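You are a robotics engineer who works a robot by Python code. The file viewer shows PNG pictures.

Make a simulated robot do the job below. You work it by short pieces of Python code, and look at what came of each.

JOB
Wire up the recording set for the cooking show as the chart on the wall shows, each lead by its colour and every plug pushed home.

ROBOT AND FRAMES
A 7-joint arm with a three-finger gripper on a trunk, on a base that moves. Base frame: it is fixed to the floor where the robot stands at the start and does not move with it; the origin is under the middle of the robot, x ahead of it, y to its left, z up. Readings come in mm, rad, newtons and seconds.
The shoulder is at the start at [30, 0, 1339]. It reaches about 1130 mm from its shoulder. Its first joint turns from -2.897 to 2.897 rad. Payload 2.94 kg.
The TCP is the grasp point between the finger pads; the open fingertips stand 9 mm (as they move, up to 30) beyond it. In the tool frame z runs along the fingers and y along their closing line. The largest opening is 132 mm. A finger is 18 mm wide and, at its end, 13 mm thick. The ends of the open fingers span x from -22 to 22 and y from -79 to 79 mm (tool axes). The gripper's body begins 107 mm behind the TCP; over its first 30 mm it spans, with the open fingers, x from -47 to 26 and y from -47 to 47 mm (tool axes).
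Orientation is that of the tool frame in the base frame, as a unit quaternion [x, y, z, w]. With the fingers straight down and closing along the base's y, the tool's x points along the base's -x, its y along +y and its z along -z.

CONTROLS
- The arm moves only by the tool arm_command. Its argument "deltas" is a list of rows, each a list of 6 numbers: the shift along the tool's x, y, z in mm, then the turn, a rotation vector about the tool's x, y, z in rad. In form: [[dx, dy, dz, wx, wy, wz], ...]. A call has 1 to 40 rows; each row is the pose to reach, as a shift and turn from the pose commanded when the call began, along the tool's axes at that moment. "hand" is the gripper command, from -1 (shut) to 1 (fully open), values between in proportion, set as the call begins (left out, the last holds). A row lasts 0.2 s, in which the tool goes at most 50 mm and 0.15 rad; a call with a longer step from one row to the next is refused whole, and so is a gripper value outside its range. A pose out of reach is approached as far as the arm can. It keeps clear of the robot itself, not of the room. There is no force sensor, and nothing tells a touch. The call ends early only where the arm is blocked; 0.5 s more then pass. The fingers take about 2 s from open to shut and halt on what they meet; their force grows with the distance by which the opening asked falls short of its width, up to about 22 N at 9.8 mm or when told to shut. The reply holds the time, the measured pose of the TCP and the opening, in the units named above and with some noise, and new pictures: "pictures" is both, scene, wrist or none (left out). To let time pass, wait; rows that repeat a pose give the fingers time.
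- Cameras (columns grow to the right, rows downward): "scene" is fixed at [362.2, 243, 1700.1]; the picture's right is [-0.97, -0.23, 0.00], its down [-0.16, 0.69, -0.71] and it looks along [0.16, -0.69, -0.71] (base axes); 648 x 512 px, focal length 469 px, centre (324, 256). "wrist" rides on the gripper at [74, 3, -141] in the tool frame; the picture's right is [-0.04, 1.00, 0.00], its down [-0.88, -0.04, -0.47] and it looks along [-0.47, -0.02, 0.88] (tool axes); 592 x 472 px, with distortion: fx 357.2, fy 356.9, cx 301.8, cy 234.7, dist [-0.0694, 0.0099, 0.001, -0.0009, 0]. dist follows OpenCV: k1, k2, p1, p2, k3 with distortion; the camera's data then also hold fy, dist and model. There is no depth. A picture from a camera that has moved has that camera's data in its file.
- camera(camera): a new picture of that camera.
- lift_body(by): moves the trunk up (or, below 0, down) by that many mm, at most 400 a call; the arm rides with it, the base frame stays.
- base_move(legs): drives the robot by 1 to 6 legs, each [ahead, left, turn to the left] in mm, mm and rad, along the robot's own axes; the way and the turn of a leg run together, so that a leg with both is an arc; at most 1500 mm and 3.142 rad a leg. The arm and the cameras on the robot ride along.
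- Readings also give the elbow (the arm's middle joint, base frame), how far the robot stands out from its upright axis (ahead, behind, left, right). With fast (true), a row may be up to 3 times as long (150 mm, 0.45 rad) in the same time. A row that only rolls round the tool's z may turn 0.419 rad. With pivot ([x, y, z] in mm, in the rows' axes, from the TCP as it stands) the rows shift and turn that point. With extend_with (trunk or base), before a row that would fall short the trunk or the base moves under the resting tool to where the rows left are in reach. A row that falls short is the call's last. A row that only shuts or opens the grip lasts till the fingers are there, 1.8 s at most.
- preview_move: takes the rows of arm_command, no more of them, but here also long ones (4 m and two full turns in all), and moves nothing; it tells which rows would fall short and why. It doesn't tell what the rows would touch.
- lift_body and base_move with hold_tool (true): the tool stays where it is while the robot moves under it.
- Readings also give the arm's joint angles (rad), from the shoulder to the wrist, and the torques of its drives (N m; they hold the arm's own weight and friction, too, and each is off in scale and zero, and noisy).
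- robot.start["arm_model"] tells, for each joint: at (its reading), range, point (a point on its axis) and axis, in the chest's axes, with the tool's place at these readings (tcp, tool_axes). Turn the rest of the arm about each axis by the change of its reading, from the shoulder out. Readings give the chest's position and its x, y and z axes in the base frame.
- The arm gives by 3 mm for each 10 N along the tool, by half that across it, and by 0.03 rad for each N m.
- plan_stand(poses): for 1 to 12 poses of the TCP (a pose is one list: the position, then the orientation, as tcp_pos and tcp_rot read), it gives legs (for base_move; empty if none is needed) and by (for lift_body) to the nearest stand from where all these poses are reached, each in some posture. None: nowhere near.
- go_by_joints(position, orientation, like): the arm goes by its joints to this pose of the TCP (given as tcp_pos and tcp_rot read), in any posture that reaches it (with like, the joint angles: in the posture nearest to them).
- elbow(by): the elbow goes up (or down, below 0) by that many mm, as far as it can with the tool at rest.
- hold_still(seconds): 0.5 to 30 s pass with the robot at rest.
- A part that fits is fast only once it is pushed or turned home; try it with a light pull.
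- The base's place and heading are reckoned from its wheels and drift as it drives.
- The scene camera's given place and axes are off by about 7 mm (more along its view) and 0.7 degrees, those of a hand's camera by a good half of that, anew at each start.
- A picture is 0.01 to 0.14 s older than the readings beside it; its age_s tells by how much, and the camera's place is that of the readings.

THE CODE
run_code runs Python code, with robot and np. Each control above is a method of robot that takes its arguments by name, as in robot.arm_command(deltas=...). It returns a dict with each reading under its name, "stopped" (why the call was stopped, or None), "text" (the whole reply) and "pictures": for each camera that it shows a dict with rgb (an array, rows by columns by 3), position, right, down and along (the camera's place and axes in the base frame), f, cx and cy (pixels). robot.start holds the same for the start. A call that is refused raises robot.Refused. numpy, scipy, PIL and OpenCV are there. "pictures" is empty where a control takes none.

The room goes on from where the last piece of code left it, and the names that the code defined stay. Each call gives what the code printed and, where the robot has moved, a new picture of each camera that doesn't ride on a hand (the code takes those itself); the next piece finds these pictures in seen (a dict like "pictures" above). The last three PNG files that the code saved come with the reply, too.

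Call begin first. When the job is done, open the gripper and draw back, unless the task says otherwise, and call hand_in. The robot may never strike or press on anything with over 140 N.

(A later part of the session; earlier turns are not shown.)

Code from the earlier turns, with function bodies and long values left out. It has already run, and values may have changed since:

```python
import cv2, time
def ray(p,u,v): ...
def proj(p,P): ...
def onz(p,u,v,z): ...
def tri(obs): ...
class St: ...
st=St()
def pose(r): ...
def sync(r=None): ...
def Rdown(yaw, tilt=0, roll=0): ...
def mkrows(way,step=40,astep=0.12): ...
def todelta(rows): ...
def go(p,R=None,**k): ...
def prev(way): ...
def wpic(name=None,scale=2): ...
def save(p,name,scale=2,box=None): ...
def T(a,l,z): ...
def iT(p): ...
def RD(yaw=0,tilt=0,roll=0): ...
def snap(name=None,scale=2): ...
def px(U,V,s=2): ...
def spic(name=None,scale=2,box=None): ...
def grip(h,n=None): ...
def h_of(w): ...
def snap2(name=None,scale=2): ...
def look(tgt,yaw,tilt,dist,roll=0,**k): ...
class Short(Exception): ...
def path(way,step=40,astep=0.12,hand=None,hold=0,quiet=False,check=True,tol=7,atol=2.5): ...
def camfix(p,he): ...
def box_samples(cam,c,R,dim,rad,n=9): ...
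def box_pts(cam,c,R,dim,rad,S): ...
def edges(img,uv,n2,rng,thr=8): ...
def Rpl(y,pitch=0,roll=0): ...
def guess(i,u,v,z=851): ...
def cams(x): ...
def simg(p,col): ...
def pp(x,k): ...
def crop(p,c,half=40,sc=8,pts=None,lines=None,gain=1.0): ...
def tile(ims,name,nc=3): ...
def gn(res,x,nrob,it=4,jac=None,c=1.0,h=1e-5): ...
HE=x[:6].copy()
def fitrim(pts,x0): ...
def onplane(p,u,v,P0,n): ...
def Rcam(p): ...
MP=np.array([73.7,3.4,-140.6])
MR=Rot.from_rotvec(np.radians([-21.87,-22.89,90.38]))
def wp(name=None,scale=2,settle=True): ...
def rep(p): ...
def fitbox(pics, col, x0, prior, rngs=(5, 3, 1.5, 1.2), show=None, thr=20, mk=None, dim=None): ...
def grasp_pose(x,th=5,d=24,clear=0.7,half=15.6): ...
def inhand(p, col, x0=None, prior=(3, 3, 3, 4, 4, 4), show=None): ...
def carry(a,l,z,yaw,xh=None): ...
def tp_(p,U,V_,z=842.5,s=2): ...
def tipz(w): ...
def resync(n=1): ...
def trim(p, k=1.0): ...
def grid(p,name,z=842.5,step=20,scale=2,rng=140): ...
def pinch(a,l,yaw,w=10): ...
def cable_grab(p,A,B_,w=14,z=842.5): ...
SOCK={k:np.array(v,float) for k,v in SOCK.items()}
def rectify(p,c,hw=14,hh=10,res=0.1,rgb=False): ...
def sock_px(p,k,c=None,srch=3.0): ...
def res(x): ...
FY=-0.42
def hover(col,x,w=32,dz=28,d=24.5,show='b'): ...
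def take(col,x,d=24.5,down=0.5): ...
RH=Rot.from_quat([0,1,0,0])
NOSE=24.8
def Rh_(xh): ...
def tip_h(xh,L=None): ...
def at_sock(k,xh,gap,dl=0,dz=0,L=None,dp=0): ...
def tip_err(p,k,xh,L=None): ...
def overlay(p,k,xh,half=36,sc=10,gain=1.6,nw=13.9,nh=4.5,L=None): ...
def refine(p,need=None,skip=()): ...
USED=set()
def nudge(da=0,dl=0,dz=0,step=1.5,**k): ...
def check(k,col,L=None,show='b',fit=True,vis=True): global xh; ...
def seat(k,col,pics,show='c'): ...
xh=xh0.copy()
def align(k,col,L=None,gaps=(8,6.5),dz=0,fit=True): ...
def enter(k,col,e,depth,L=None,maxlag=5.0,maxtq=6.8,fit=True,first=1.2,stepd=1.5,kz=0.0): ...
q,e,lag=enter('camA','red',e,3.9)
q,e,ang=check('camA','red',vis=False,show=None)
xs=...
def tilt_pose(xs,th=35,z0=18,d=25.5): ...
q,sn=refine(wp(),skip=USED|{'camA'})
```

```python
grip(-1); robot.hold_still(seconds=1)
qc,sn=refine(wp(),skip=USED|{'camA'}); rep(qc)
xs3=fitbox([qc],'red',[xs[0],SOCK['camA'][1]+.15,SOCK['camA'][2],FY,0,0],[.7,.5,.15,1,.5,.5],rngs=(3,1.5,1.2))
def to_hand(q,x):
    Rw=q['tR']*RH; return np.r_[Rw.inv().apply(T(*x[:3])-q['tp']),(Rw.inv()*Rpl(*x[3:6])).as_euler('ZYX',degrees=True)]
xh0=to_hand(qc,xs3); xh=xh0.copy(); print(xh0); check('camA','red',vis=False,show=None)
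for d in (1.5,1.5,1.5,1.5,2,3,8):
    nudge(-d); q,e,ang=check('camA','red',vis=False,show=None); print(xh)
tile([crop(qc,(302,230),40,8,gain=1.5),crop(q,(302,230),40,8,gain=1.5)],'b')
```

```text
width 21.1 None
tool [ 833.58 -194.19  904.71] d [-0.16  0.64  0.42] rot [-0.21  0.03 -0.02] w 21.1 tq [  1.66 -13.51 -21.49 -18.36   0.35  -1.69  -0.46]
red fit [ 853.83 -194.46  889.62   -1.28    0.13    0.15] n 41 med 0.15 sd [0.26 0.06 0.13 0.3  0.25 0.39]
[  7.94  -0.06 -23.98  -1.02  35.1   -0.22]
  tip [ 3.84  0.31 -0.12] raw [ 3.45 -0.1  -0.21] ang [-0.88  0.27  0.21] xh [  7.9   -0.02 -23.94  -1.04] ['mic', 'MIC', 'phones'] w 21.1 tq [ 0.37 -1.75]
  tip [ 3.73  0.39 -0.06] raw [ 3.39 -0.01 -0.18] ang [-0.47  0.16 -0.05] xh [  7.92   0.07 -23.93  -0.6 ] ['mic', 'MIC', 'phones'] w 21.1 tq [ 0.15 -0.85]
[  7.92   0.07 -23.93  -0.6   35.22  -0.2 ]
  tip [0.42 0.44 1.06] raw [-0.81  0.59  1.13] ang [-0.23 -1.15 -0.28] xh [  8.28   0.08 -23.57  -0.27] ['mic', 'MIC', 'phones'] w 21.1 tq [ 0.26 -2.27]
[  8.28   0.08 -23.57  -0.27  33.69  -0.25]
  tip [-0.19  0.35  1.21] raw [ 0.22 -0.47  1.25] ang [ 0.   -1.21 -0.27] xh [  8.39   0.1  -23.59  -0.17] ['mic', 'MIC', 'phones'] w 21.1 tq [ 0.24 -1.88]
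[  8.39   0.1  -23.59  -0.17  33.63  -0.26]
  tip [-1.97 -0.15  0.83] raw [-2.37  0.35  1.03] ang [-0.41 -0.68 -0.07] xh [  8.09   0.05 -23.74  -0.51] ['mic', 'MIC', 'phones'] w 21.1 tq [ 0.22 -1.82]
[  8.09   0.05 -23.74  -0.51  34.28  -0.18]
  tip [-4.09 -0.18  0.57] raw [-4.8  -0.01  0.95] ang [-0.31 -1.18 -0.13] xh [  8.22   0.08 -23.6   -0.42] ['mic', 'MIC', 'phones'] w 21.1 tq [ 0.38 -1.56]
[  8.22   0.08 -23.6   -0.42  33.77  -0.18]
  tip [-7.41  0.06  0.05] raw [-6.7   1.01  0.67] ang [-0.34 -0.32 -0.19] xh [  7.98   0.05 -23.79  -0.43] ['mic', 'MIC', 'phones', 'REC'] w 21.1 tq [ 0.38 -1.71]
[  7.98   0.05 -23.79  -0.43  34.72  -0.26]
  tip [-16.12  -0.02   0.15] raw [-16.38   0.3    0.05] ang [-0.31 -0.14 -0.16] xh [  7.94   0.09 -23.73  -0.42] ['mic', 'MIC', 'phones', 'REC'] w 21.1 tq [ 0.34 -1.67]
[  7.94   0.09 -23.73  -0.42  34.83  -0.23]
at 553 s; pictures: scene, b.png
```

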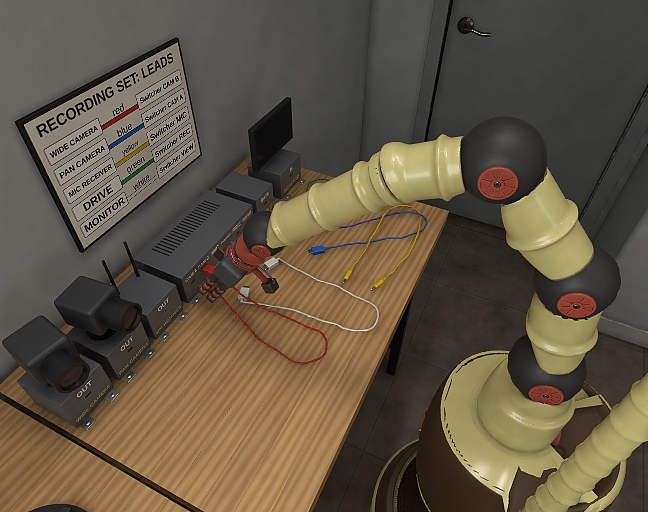

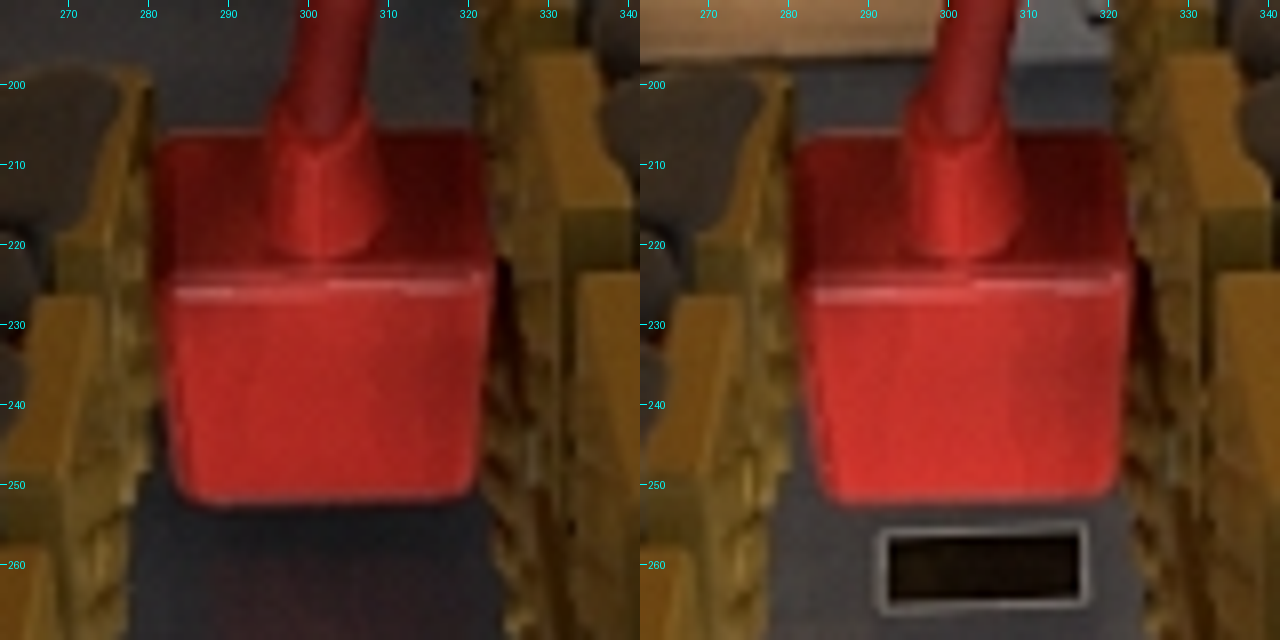

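```python
xh0=np.array([7.92,0.07,-23.85,-0.45,35.0,-0.22]); xh=xh0.copy()
path([at_sock('camA',xh,55,dz=5),at_sock('wide',xh,55,dz=5)],step=15)
go(*at_sock('wide',xh,17),step=8)
q,e,ang=check('wide','red'); print(xh); xh=xh0.copy()
for i in range(2):
    nudge(-e[0]-16,-e[1]*.8,-e[2]*.8); q,e,ang=check('wide','red',fit=False)
save(q,'a')
```

```text
at [775.45 120.37 910.8 ] err [-1.82 -0.12  1.05] rot [ 0.03 -0.16 -0.1 ] w 21.1 q [-0.66  0.27  0.49  1.37 -0.65  0.61  1.12]
at [815.1  118.75 906.3 ] err [-0.17 -1.47  1.55] rot [ 0.03 -0.16 -0.1 ] w 21.1 q [-0.63  0.35  0.45  1.29 -0.61  0.62  1.05]
  tip [-17.67  -0.43   0.9 ] raw [-18.17  -0.84   0.84] ang [-0.3  -0.35  0.48] xh [  7.99  -0.07 -23.71  -0.93] ['wide', 'pan'] w 21.1 tq [-0.19 -0.77]
[  7.99  -0.07 -23.71  -0.93  34.54  -0.21]
  tip [-16.1    0.64   0.44] raw [-16.23   0.43   1.11] ang [-0.01  0.02  0.23] xh [  7.92   0.07 -23.85  -0.45] ['wide', 'pan'] w 21.1 tq [-0.13 -0.88]
  tip [-16.06  -0.27  -0.96] raw [-15.55  -1.47  -1.23] ang [-0.02  0.03  0.14] xh [  7.92   0.07 -23.85  -0.45] ['wide', 'pan'] w 21.1 tq [-0.11 -0.9 ]
at 562 s; pictures: scene, b.png, a.png
```

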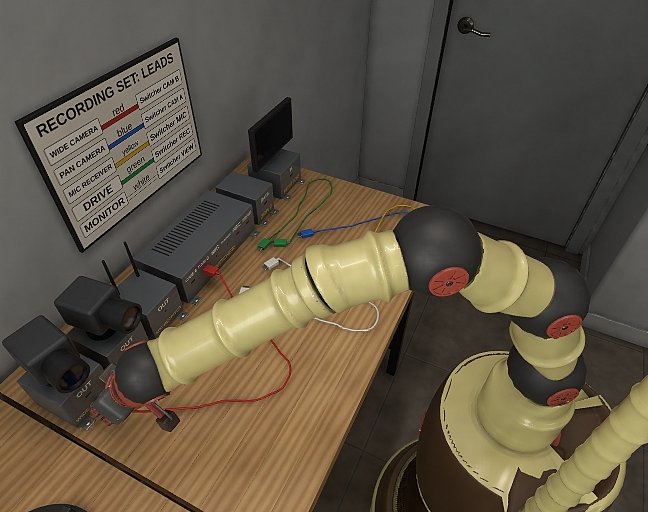

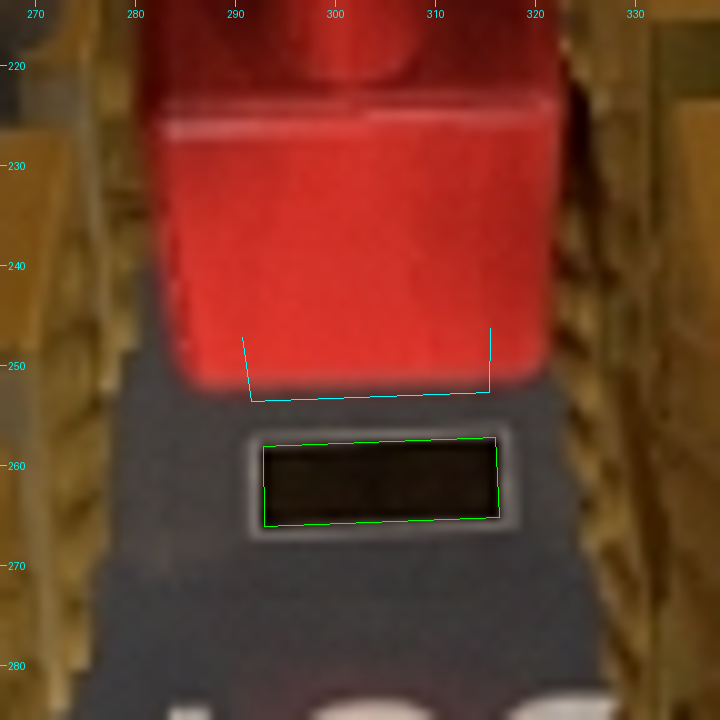

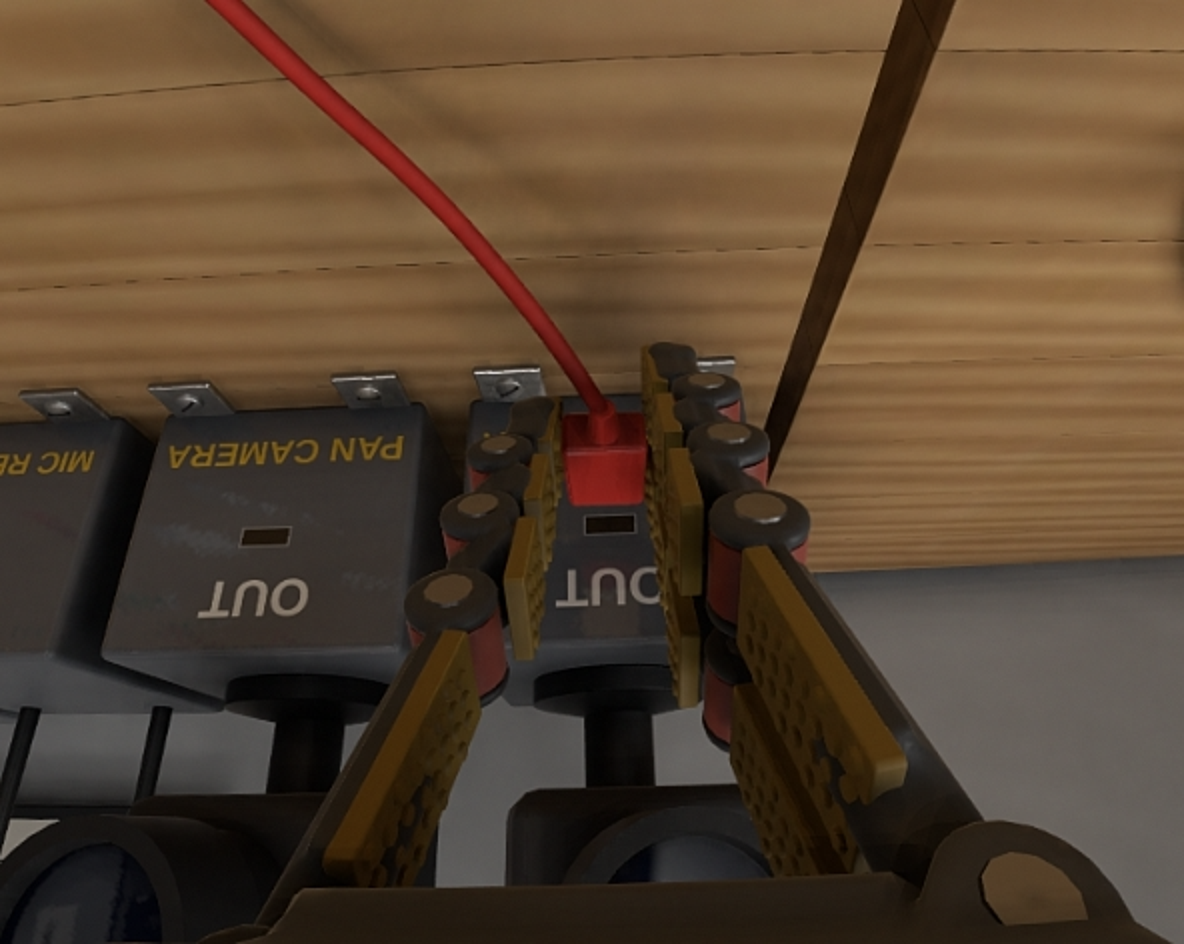

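```python
LM=[]
def face_a(l): return 874.7+0.0073*(l+195)+(0.25 if l>-40 else 0)
def add_marks(q,pts,hw=5,hh=5):
    for U,V_ in pts:
        P=iT(onplane(q,*px(U,V_),T(875,0,890),T(1,0,0)))
        P=iT(onplane(q,*px(U,V_),T(face_a(P[1]),0,890),T(1,0,0)))
        LM.append((P,rectify(q,P,hw,hh).astype(np.float32),hw,hh))
def lm_px(p,m,srch=2.5):
    P,t,hw,hh=m; d=T(*P)-p['position']
    if d@p['along']<0.7*np.linalg.norm(d): return None
    uv=proj(p,T(*P))
    if not(15<uv[0]<577 and 10<uv[1]<432): return None
    r_=cv2.matchTemplate(rectify(p,P,hw+srch,hh+srch).astype(np.float32),t,cv2.TM_CCOEFF_NORMED);j,i=np.unravel_index(r_.argmax(),r_.shape)
    return proj(p,T(*(P+[0,(i-(r_.shape[1]-1)/2)*.1,(j-(r_.shape[0]-1)/2)*.1]))),r_.max()
def refine(p,need=None,skip=()):
    ob=[]
    for k in SOCK:
        if k in skip: continue
        o=sock_px(p,k)
        if o and o[1]>(0.72 if k==need else 0.85): ob.append((k,SOCK[k],o[0],o[1]))
    for i,m in enumerate(LM):
        o=lm_px(p,m)
        if o and o[1]>0.9: ob.append((f'm{i}',m[0],o[0],o[1]))
    if not ob: return p,[]
    def res(x):
        c=camfix(p,x); return np.concatenate([(proj(c,T(*P))-uv)/0.12 for k,P,uv,_ in ob]+[x/[.5,.5,.5,.0007,.0007,.0007]])
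    x,rr,sd=gn(res,np.zeros(6),2*len(ob),it=3,c=3)
    q=camfix(p,x); dR=Rcam(q)*Rcam(p).inv(); q['tR']=dR*p['tR']; q['tp']=q['position']+dR.apply(p['tp']-p['position'])
    return q,[(k,round(float(s_),2)) for k,_,_,s_ in ob]
add_marks(q,[(606,588),(252,598),(190,456),(380,448),(280,452)])
print([m[0] for m in LM])
def settle_at(k,col,e,gap,L=None,tol=0.35,n=5,fit=False,vis=False):
    for i in range(n):
        nudge(-e[0]-gap,-e[1]*.7,-e[2]*.7,step=3); q,e,ang=check(k,col,L=L,fit=fit,vis=vis)
        if max(abs(e[1]),abs(e[2]))<tol: break
    return q,e
q,e=settle_at('wide','red',e,1.5); save(q,'a')
```

```text
[array([877.24, 118.19, 910.48]), array([876.45,   9.37, 910.01]), array([876.21, -22.7 , 859.04]), array([876.7 ,  43.87, 859.15]), array([876.45,   9.28, 859.03])]
  tip [-1.55 -0.02 -0.21] raw [-2.11 -0.6  -0.16] ang [-0.04  0.09  0.13] xh [  7.92   0.07 -23.85  -0.45] ['pan', 'm0', 'm1', 'm2', 'm3', 'm4'] w 21.1 tq [-0.03 -0.9 ]
at 564 s; pictures: scene, b.png, a.png
```

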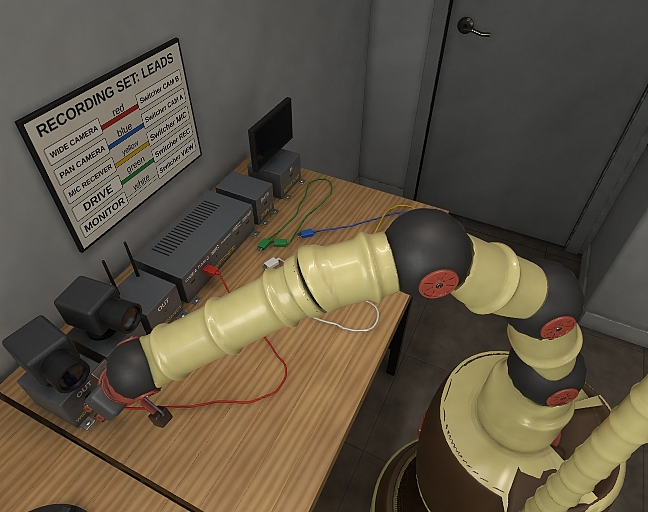

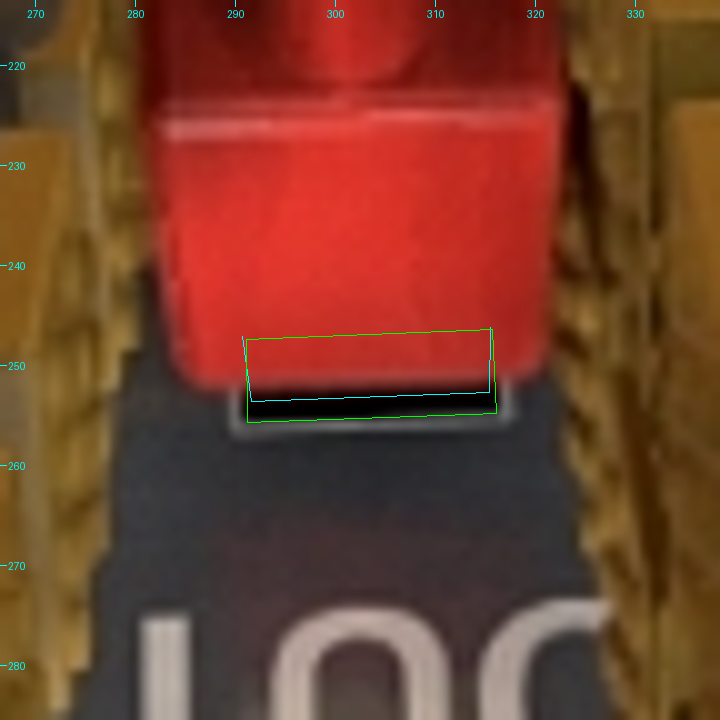

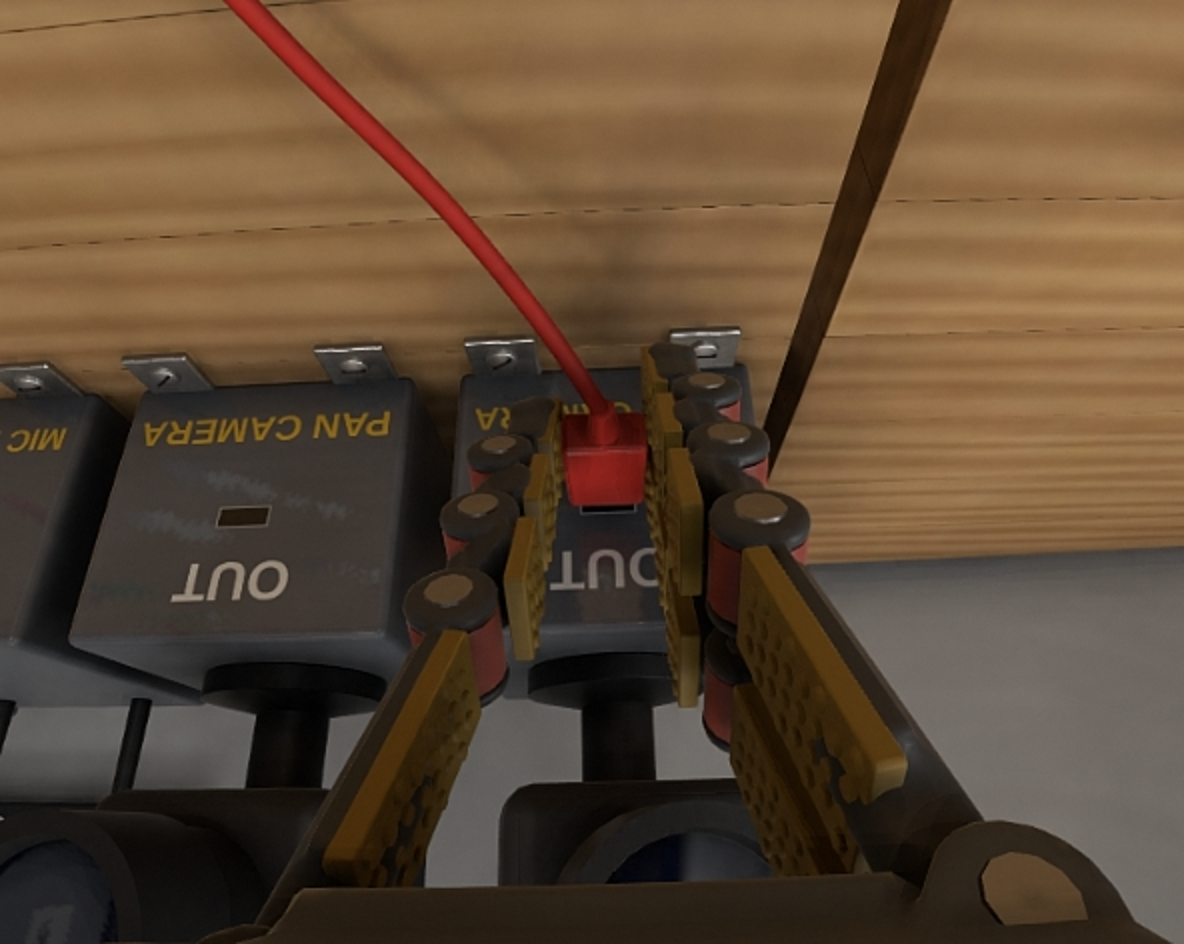

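```python
def push(k,col,e,depth=9.0,L=None,maxlag=5.5,kz=0.0,fit=False,stepd=1.5,nmax=18):
    a0=e[0];adv=0;lag=0;ims=[];zc=0;hit=0
    for i in range(nmax):
        d=stepd; dz=-kz*max(lag+0.4*(e[0]>0.8),0)-zc; zc+=dz
        nudge(d,0,dz); adv+=d; q,e,ang=check(k,col,L=L,vis=False,show=None,fit=fit); lag=a0+adv-e[0]; print('    lag',round(lag,2))
        ims.append(crop(q,(302,235),45,6,gain=1.8))
        if e[0]>=depth:
            hit+=1
            if hit>=2 or lag>4 or depth<6: print('depth reached');break
        if e[0]<1.2 and lag>1.6: print('blocked at the mouth');break
        if lag>maxlag: print('force limit');break
    tile([ims[0]]+ims[-5:],'b'); return q,e,lag,zc
q,e,lag,zc=push('wide','red',e,8.9,kz=0.25,maxlag=6.5); save(q,'a')
```

```text
tip [-0.32  0.03  0.26] raw [-0.    0.53  0.56] ang [0.04 0.17 0.16] xh [  7.92   0.07 -23.85  -0.45] ['pan', 'm0', 'm1', 'm2', 'm3', 'm4'] w 21.1 tq [-0.29 -1.33]
    lag 0.27
  tip [0.89 0.23 0.36] raw [ 1.03  0.78 -0.52] ang [0.01 0.1  0.18] xh [  7.92   0.07 -23.85  -0.45] ['pan', 'm0', 'm1', 'm2', 'm3', 'm4'] w 21.1 tq [-0.27 -1.73]
    lag 0.56
  tip [1.24 0.3  0.38] raw [ 1.79 -0.17  0.22] ang [0.04 0.11 0.18] xh [  7.92   0.07 -23.85  -0.45] ['pan', 'm0', 'm1', 'm2', 'm3', 'm4'] w 21.1 tq [-0.56 -1.9 ]
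    lag 1.7
  tip [2.35 0.35 0.33] raw [2.1  0.73 0.6 ] ang [0.04 0.08 0.15] xh [  7.92   0.07 -23.85  -0.45] ['pan', 'm0', 'm1', 'm2', 'm3', 'm4'] w 21.1 tq [-0.57 -2.02]
    lag 2.1
  tip [3.54 0.36 0.27] raw [ 4.17 -0.62  0.79] ang [-0.01  0.19  0.12] xh [  7.92   0.07 -23.85  -0.45] ['pan', 'm0', 'm1', 'm2', 'm3', 'm4'] w 21.1 tq [-0.9  -2.46]
    lag 2.4
  tip [3.84 0.37 0.2 ] raw [ 4.51 -0.57  0.78] ang [-0.07  0.26  0.06] xh [  7.92   0.07 -23.85  -0.45] ['pan', 'm0', 'm1', 'm2', 'm3', 'm4'] w 21.1 tq [-1.01 -3.09]
    lag 3.61
  tip [6.57 0.46 0.32] raw [ 6.44  0.18 -0.25] ang [0.05 0.21 0.13] xh [  7.92   0.07 -23.85  -0.45] ['pan', 'm0', 'm1', 'm2', 'm3', 'm4'] w 21.1 tq [-0.85 -2.32]
    lag 2.38
  tip [7.77 0.48 0.36] raw [ 6.95  0.71 -1.06] ang [-0.03  0.19  0.11] xh [  7.92   0.07 -23.85  -0.45] ['pan', 'm0', 'm1', 'm2', 'm3', 'm4'] w 21.1 tq [-0.89 -2.68]
    lag 2.67
  tip [8.08 0.53 0.35] raw [ 7.33  0.71 -1.03] ang [-0.02  0.26  0.06] xh [  7.92   0.07 -23.85  -0.45] ['pan', 'm0', 'm1', 'm2', 'm3', 'm4'] w 21.1 tq [-1.04 -2.97]
    lag 3.87
  tip [8.34 0.36 0.13] raw [ 8.18 -0.33 -0.26] ang [ 0.07  0.46 -0.01] xh [  7.92   0.07 -23.85  -0.45] ['pan', 'm0', 'm1', 'm2', 'm3', 'm4'] w 21.1 tq [-1.61 -4.11]
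    lag 5.11
time_s: 576.3
tcp_pos: [846.7, -70.2, 904.7]
tcp_rot: [0.107, 0.949, -0.034, 0.294]
width: 21.1
joint angles: [-0.6, 0.429, 0.414, 1.215, -0.557, 0.642, 0.97]
joint torques: [9.62, -17.29, -27.11, -27.2, -1.69, -4.81, -0.5]
elbow: [333.8, -177.9, 1285.6]
joints allow a turn about the tool's z of: [2.094, -4.014]
trunk travel left (down, up): [-28.0, 512.0]
robot x, y, heading: [38.0, -275.9, -0.23]
stands out: [772.0, 276.0, 450.0, 270.0]
chest position: [41.1, -273.2, 962.7]
chest axes: [[0.9735, -0.2286, -0.0014], [0.2286, 0.9735, -0.0034], [0.0021, 0.003, 1.0]]
Traceback (most recent call last):
  File "code65", line 6, in push
    nudge(d,0,dz); adv+=d; q,e,ang=check(k,col,L=L,vis=False,show=None,fit=fit); lag=a0+adv-e[0]; print('    lag',round(lag,2))
    ~~~~~^^^^^^^^
  File "code54", line 23, in nudge
    def nudge(da=0,dl=0,dz=0,step=1.5,**k): return go(st.p+Rpl(FY).apply([da,dl,dz]),step=step,quiet=True,check=False,**k)
                                                   ~~^^^^^^^^^^^^^^^^^^^^^^^^^^^^^^^^^^^^^^^^^^^^^^^^^^^^^^^^^^^^^^^^^^^^^
  File "code4", line 37, in go
    def go(p,R=None,**k): return path([(p,R)],**k)
                                 ~~~~^^^^^^^^^^^^^
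  File "code15", line 18, in path
    print(r['text']); sync(); raise Short(f'stopped={r["stopped"]} ep={ep:.1f} er={er:.1f}')
                              ^^^^^^^^^^^^^^^^^^^^^^^^^^^^^^^^^^^^^^^^^^^^^^^^^^^^^^^^^^^^^^
Short: stopped=None ep=7.2 er=0.6
at 577 s; pictures: scene
```

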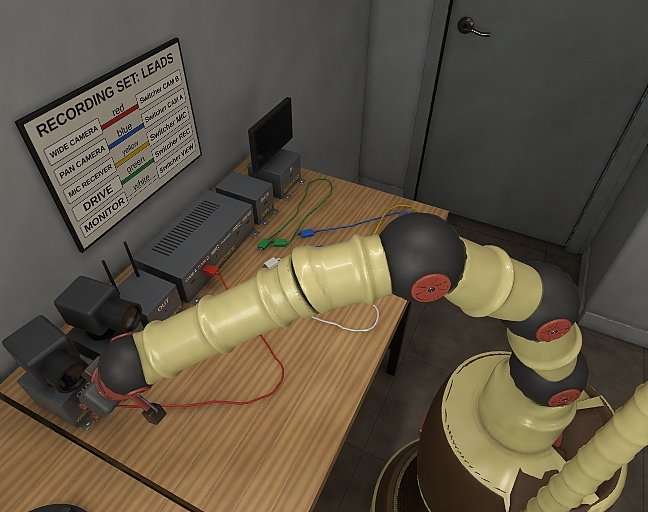

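```python
q1,e,ang=check('wide','red',vis=False,show=None,fit=False)
robot.arm_command(deltas=[list(np.r_[st.R.inv().apply(Rpl(FY).apply([-6.3*f,0,1.3*f])),0,0,0]) for f in (.25,.5,.75,1)])
q2,e,ang=check('wide','red',vis=False,show=None,fit=False)
grip(h_of(30)); USED.add('wide')
q3=resync(); rep(q3)
def back_out(dist=45): go(st.p-st.R.apply([0,0,dist]),step=8,quiet=True)
nudge(-3); back_out(); pa=wp()
go(T(760,60,945),RD(40,25),hand=h_of(90),step=20,quiet=True,hold=4); pb=wp('a')
seat('wide','red',[pa,pb])
tile([crop(q,(302,235),45,6,gain=1.8) for q in (q1,q2,q3)],'b')
```

```text
tip [8.3  0.36 0.19] raw [8.4  0.78 0.56] ang [-0.06  0.5  -0.02] xh [  7.92   0.07 -23.85  -0.45] ['pan', 'm0', 'm1', 'm2', 'm3', 'm4'] w 21.1 tq [-1.63 -4.99]
  tip [8.14 0.35 0.31] raw [8.28 0.2  0.19] ang [0.13 0.15 0.15] xh [  7.92   0.07 -23.85  -0.45] ['pan', 'm0', 'm1', 'm2', 'm3', 'm4'] w 21.1 tq [-0.59 -1.4 ]
width 29.9 None
tool [841.09 121.05 905.9 ] d [-0.02  1.19  1.2 ] rot [ 0.18 -0.47  0.13] w 29.9 tq [  0.83 -18.37 -24.6  -19.13  -0.28  -0.87  -0.59]
red fit [861.58 120.38 889.84  -0.62  -0.71   0.12] n 66 med 0.22 sd [0.16 0.07 0.1  0.33 0.29 0.41]
wide gap body to face 0.05
at 586 s; pictures: scene, a.png, c.png, b.png
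```

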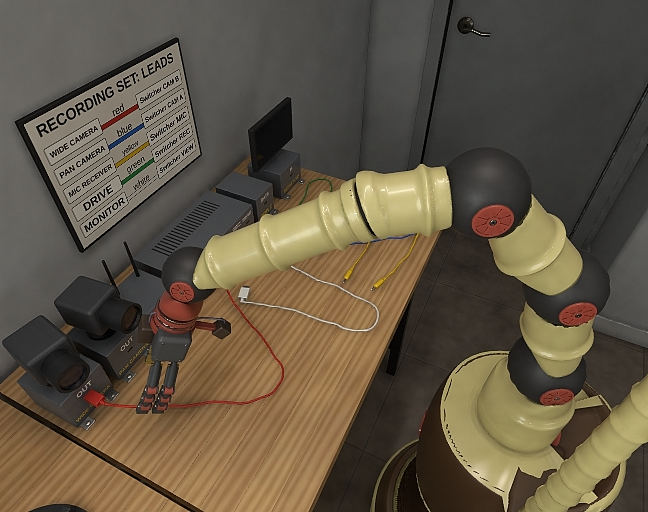

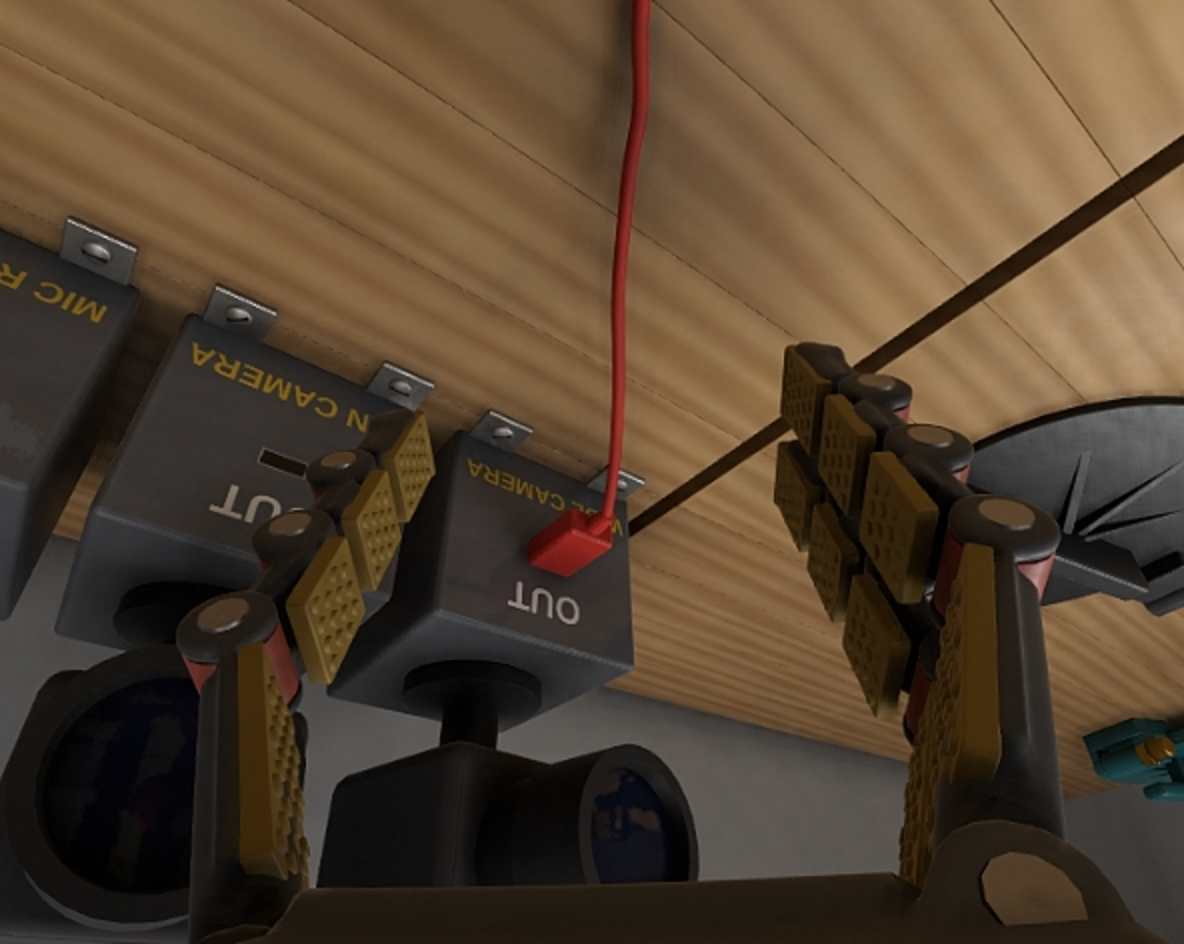

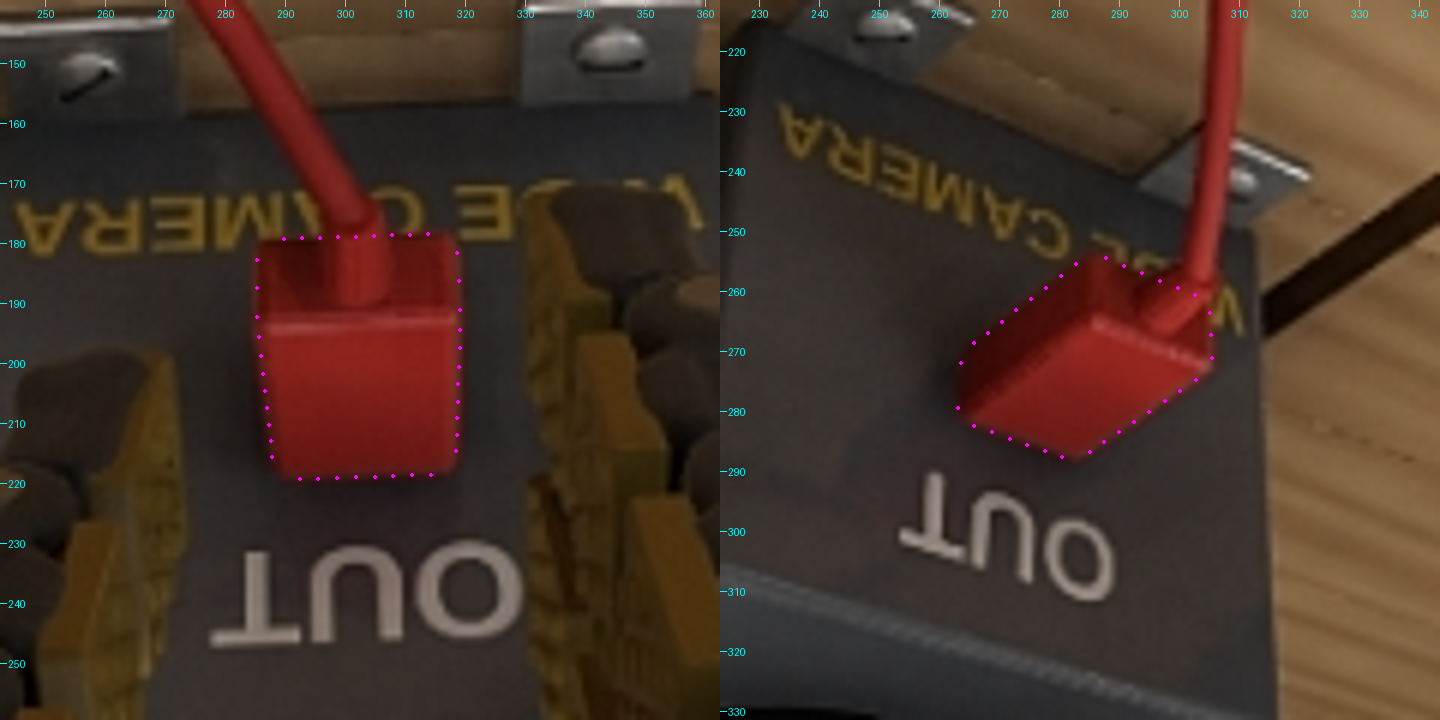

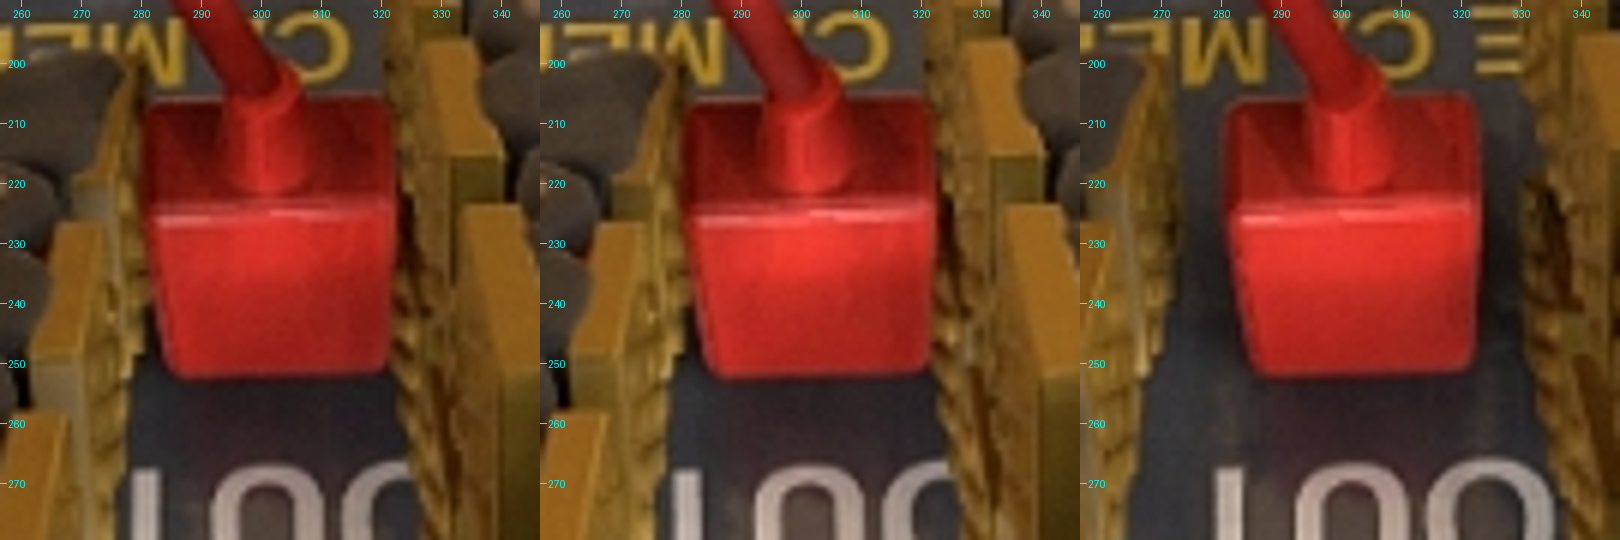

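```python
def cam_at(a,l,z,R): return T(a,l,z)-R.apply(MP+[0,0,-4]),R
def topview(k,l=None,z=1095,da=-1.5,yaw=180):
    p_,R=cam_at(SOCK[k][0]+da,SOCK[k][1] if l is None else l,z,RD(yaw+FY)); go(p_,R,step=25,quiet=True); q=wp(); print(k,'cam',iT(q['position'])); return q
def gapcrop(q,k,half=28,sc=10,gain=2.0):
    S_=T(*SOCK[k]); ln=[S_+Rpl(FY).apply([0,y,5.5]) for y in(-22,-13)]; l2=[S_+Rpl(FY).apply([0,y,5.5]) for y in(13,22)]
    return crop(q,proj(q,S_+T(-8,0,0)),half,sc,gain=gain,lines=[(proj(q,ln),'lime'),(proj(q,l2),'lime')])
go(T(700,40,1000),RD(60,0),hand=h_of(20),quiet=True); go(T(720,65,980),RD(179.5),quiet=True); print(st.r['joint angles'])
qa=topview('wide',l=68); save(qa,'a')
go(T(740,60,980),quiet=True); go(T(750,-200,980),RD(160),quiet=True)
qb=topview('camB',l=-200,yaw=160)
tile([gapcrop(refine(qa,skip=USED)[0],'wide'),gapcrop(refine(qb,skip=USED)[0],'camB')],'b')
```

```text
[-0.511, 0.415, 0.227, 1.201, -0.007, 1.295, -2.627]
wide cam [ 882.55   68.39 1091.54]
camB cam [ 878.01 -203.   1092.33]
at 599 s; pictures: scene, a.png, b.png
```

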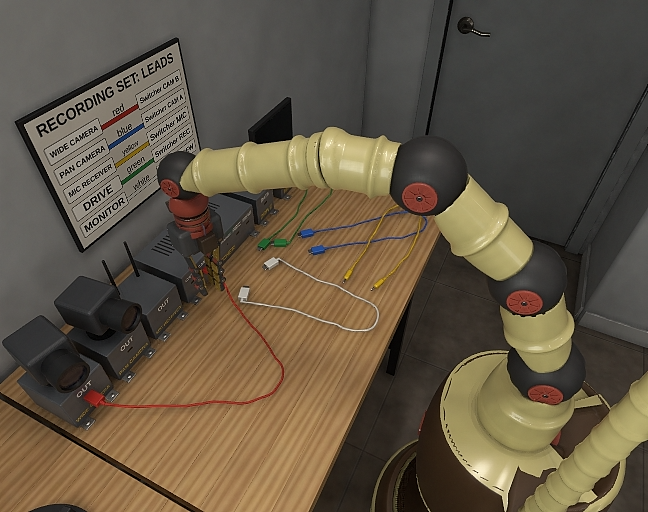

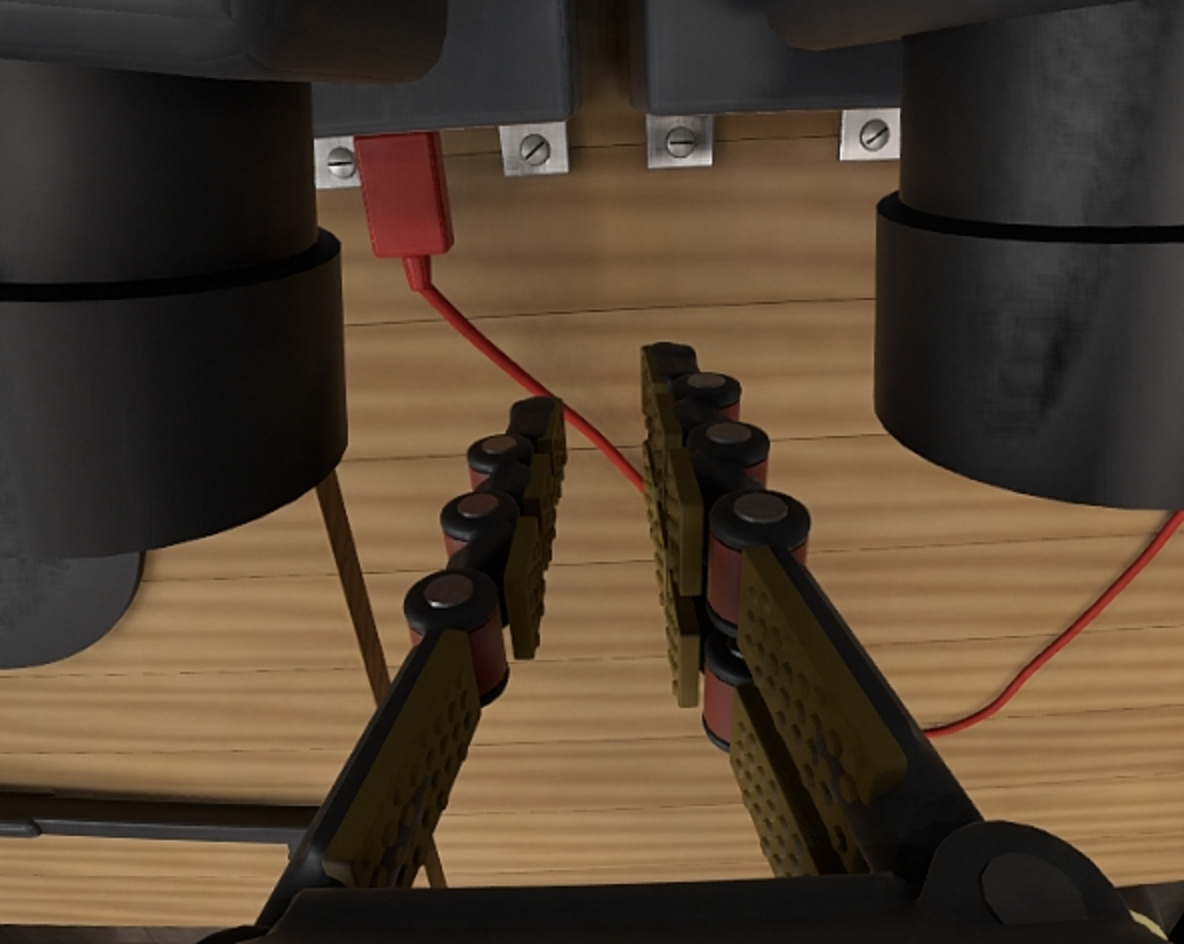

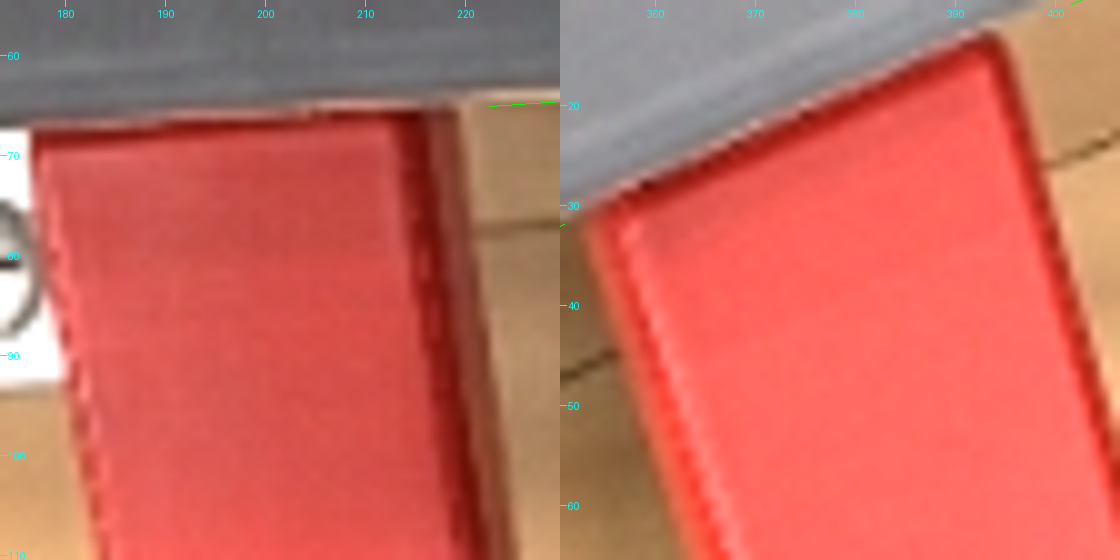

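```python
CP=MP+MR.apply(HE[:3]); print(CP)
def cam_at(a,l,z,R): return T(a,l,z)-R.apply(CP),R
qb=topview('camB',l=-215,yaw=165,da=-3)
go(T(740,-200,980),quiet=True); go(T(740,60,980),RD(179.5),quiet=True)
qa=topview('wide',l=68,da=-3)
go(T(720,60,985),quiet=True)
tile([gapcrop(qa,'wide',gain=1.5),gapcrop(qb,'camB',gain=1.3)],'b')
```

```text
[  78.41    3.51 -142.34]
camB cam [ 872.18 -216.49 1094.34]
wide cam [ 874.09   68.63 1093.54]
at 608 s; pictures: scene, b.png
```

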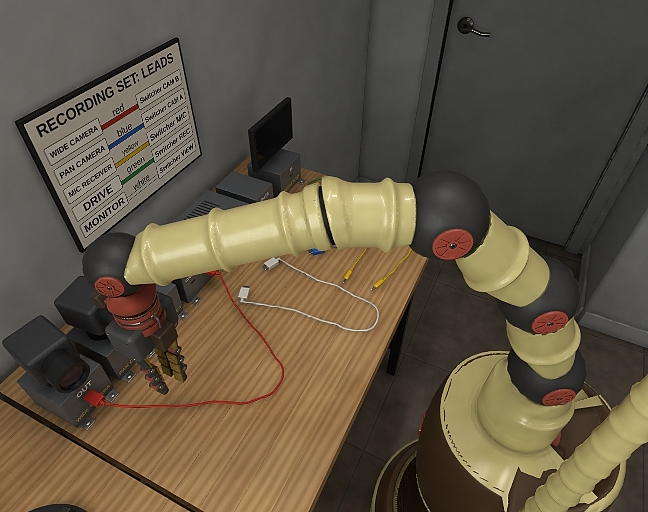

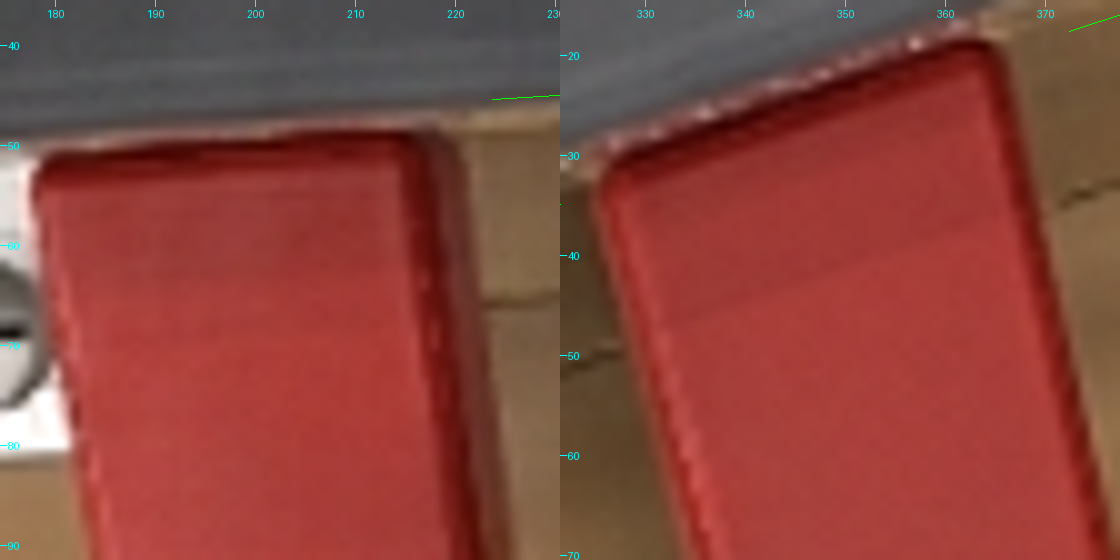

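```python
go(T(680,-100,1020),RD(60),quiet=True)
r=robot.lift_body(by=120,hold_tool=True); resync()
go(T(600,-600,1000),RD(0),hand=1.0,quiet=True,hold=3)
go(T(570,-650,950),RD(0),quiet=True); p=wp(); rep(p); trim(p,0.6); grid(p,'a',rng=240)
```

```text
tool [ 571.69 -649.98  948.31] d [ 1.69  0.02 -1.69] rot [ 0.15 -0.02  0.  ] w 131.4 tq [  0.08 -14.05 -20.26 -15.41   0.35   0.17  -0.49]
at 622 s; pictures: scene, a.png
```

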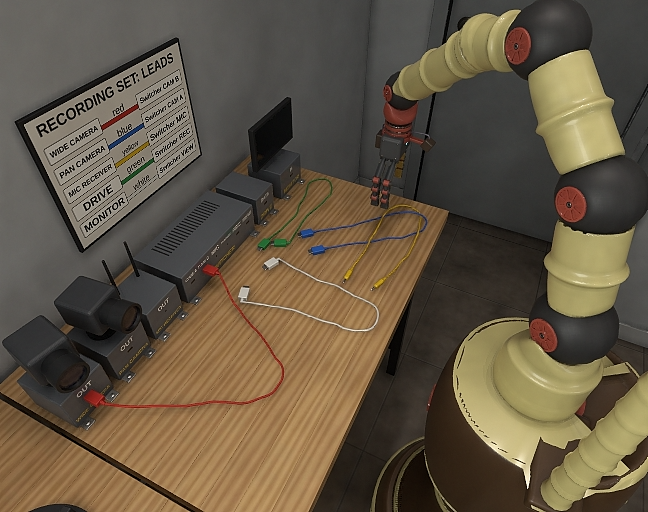

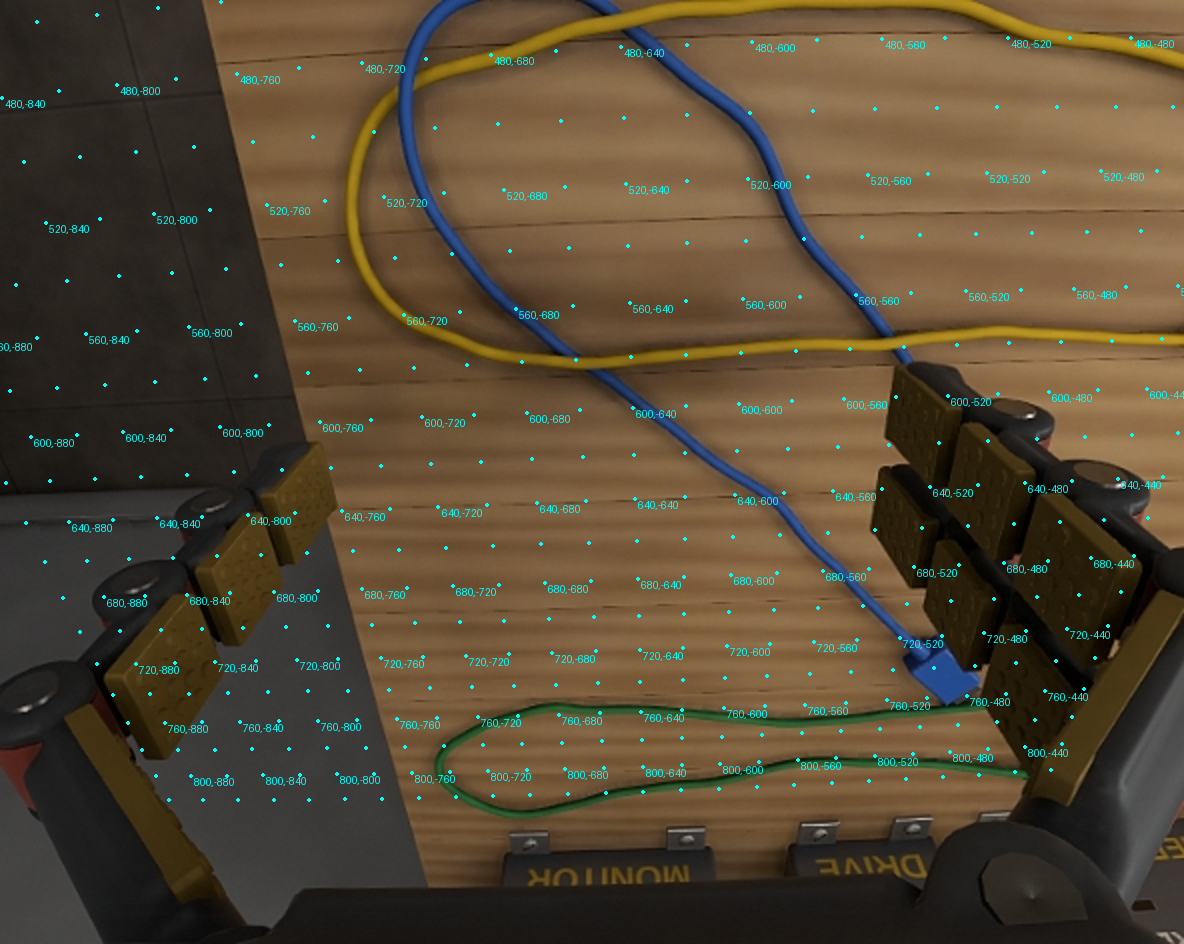

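```python
go(T(550,-700,940),RD(-90),hand=h_of(12),quiet=True); go(T(543,-728,920),RD(-165),quiet=True,hold=2)
go(T(543,-728,886),step=15,quiet=True); q=wp(); rep(q); trim(q,0.6); grid(q,'a'); print(st.r['joint angles'])
```

```text
tool [ 543.8  -729.35  887.07] d [ 0.8  -1.35  1.07] rot [-0.25 -0.08  0.24] w 11.7 tq [  0.76 -16.7  -21.85 -14.71   0.44   0.01  -0.46]
[0.845, 0.407, 0.457, 1.443, -0.002, 0.826, 2.026]
at 630 s; pictures: scene, a.png
```

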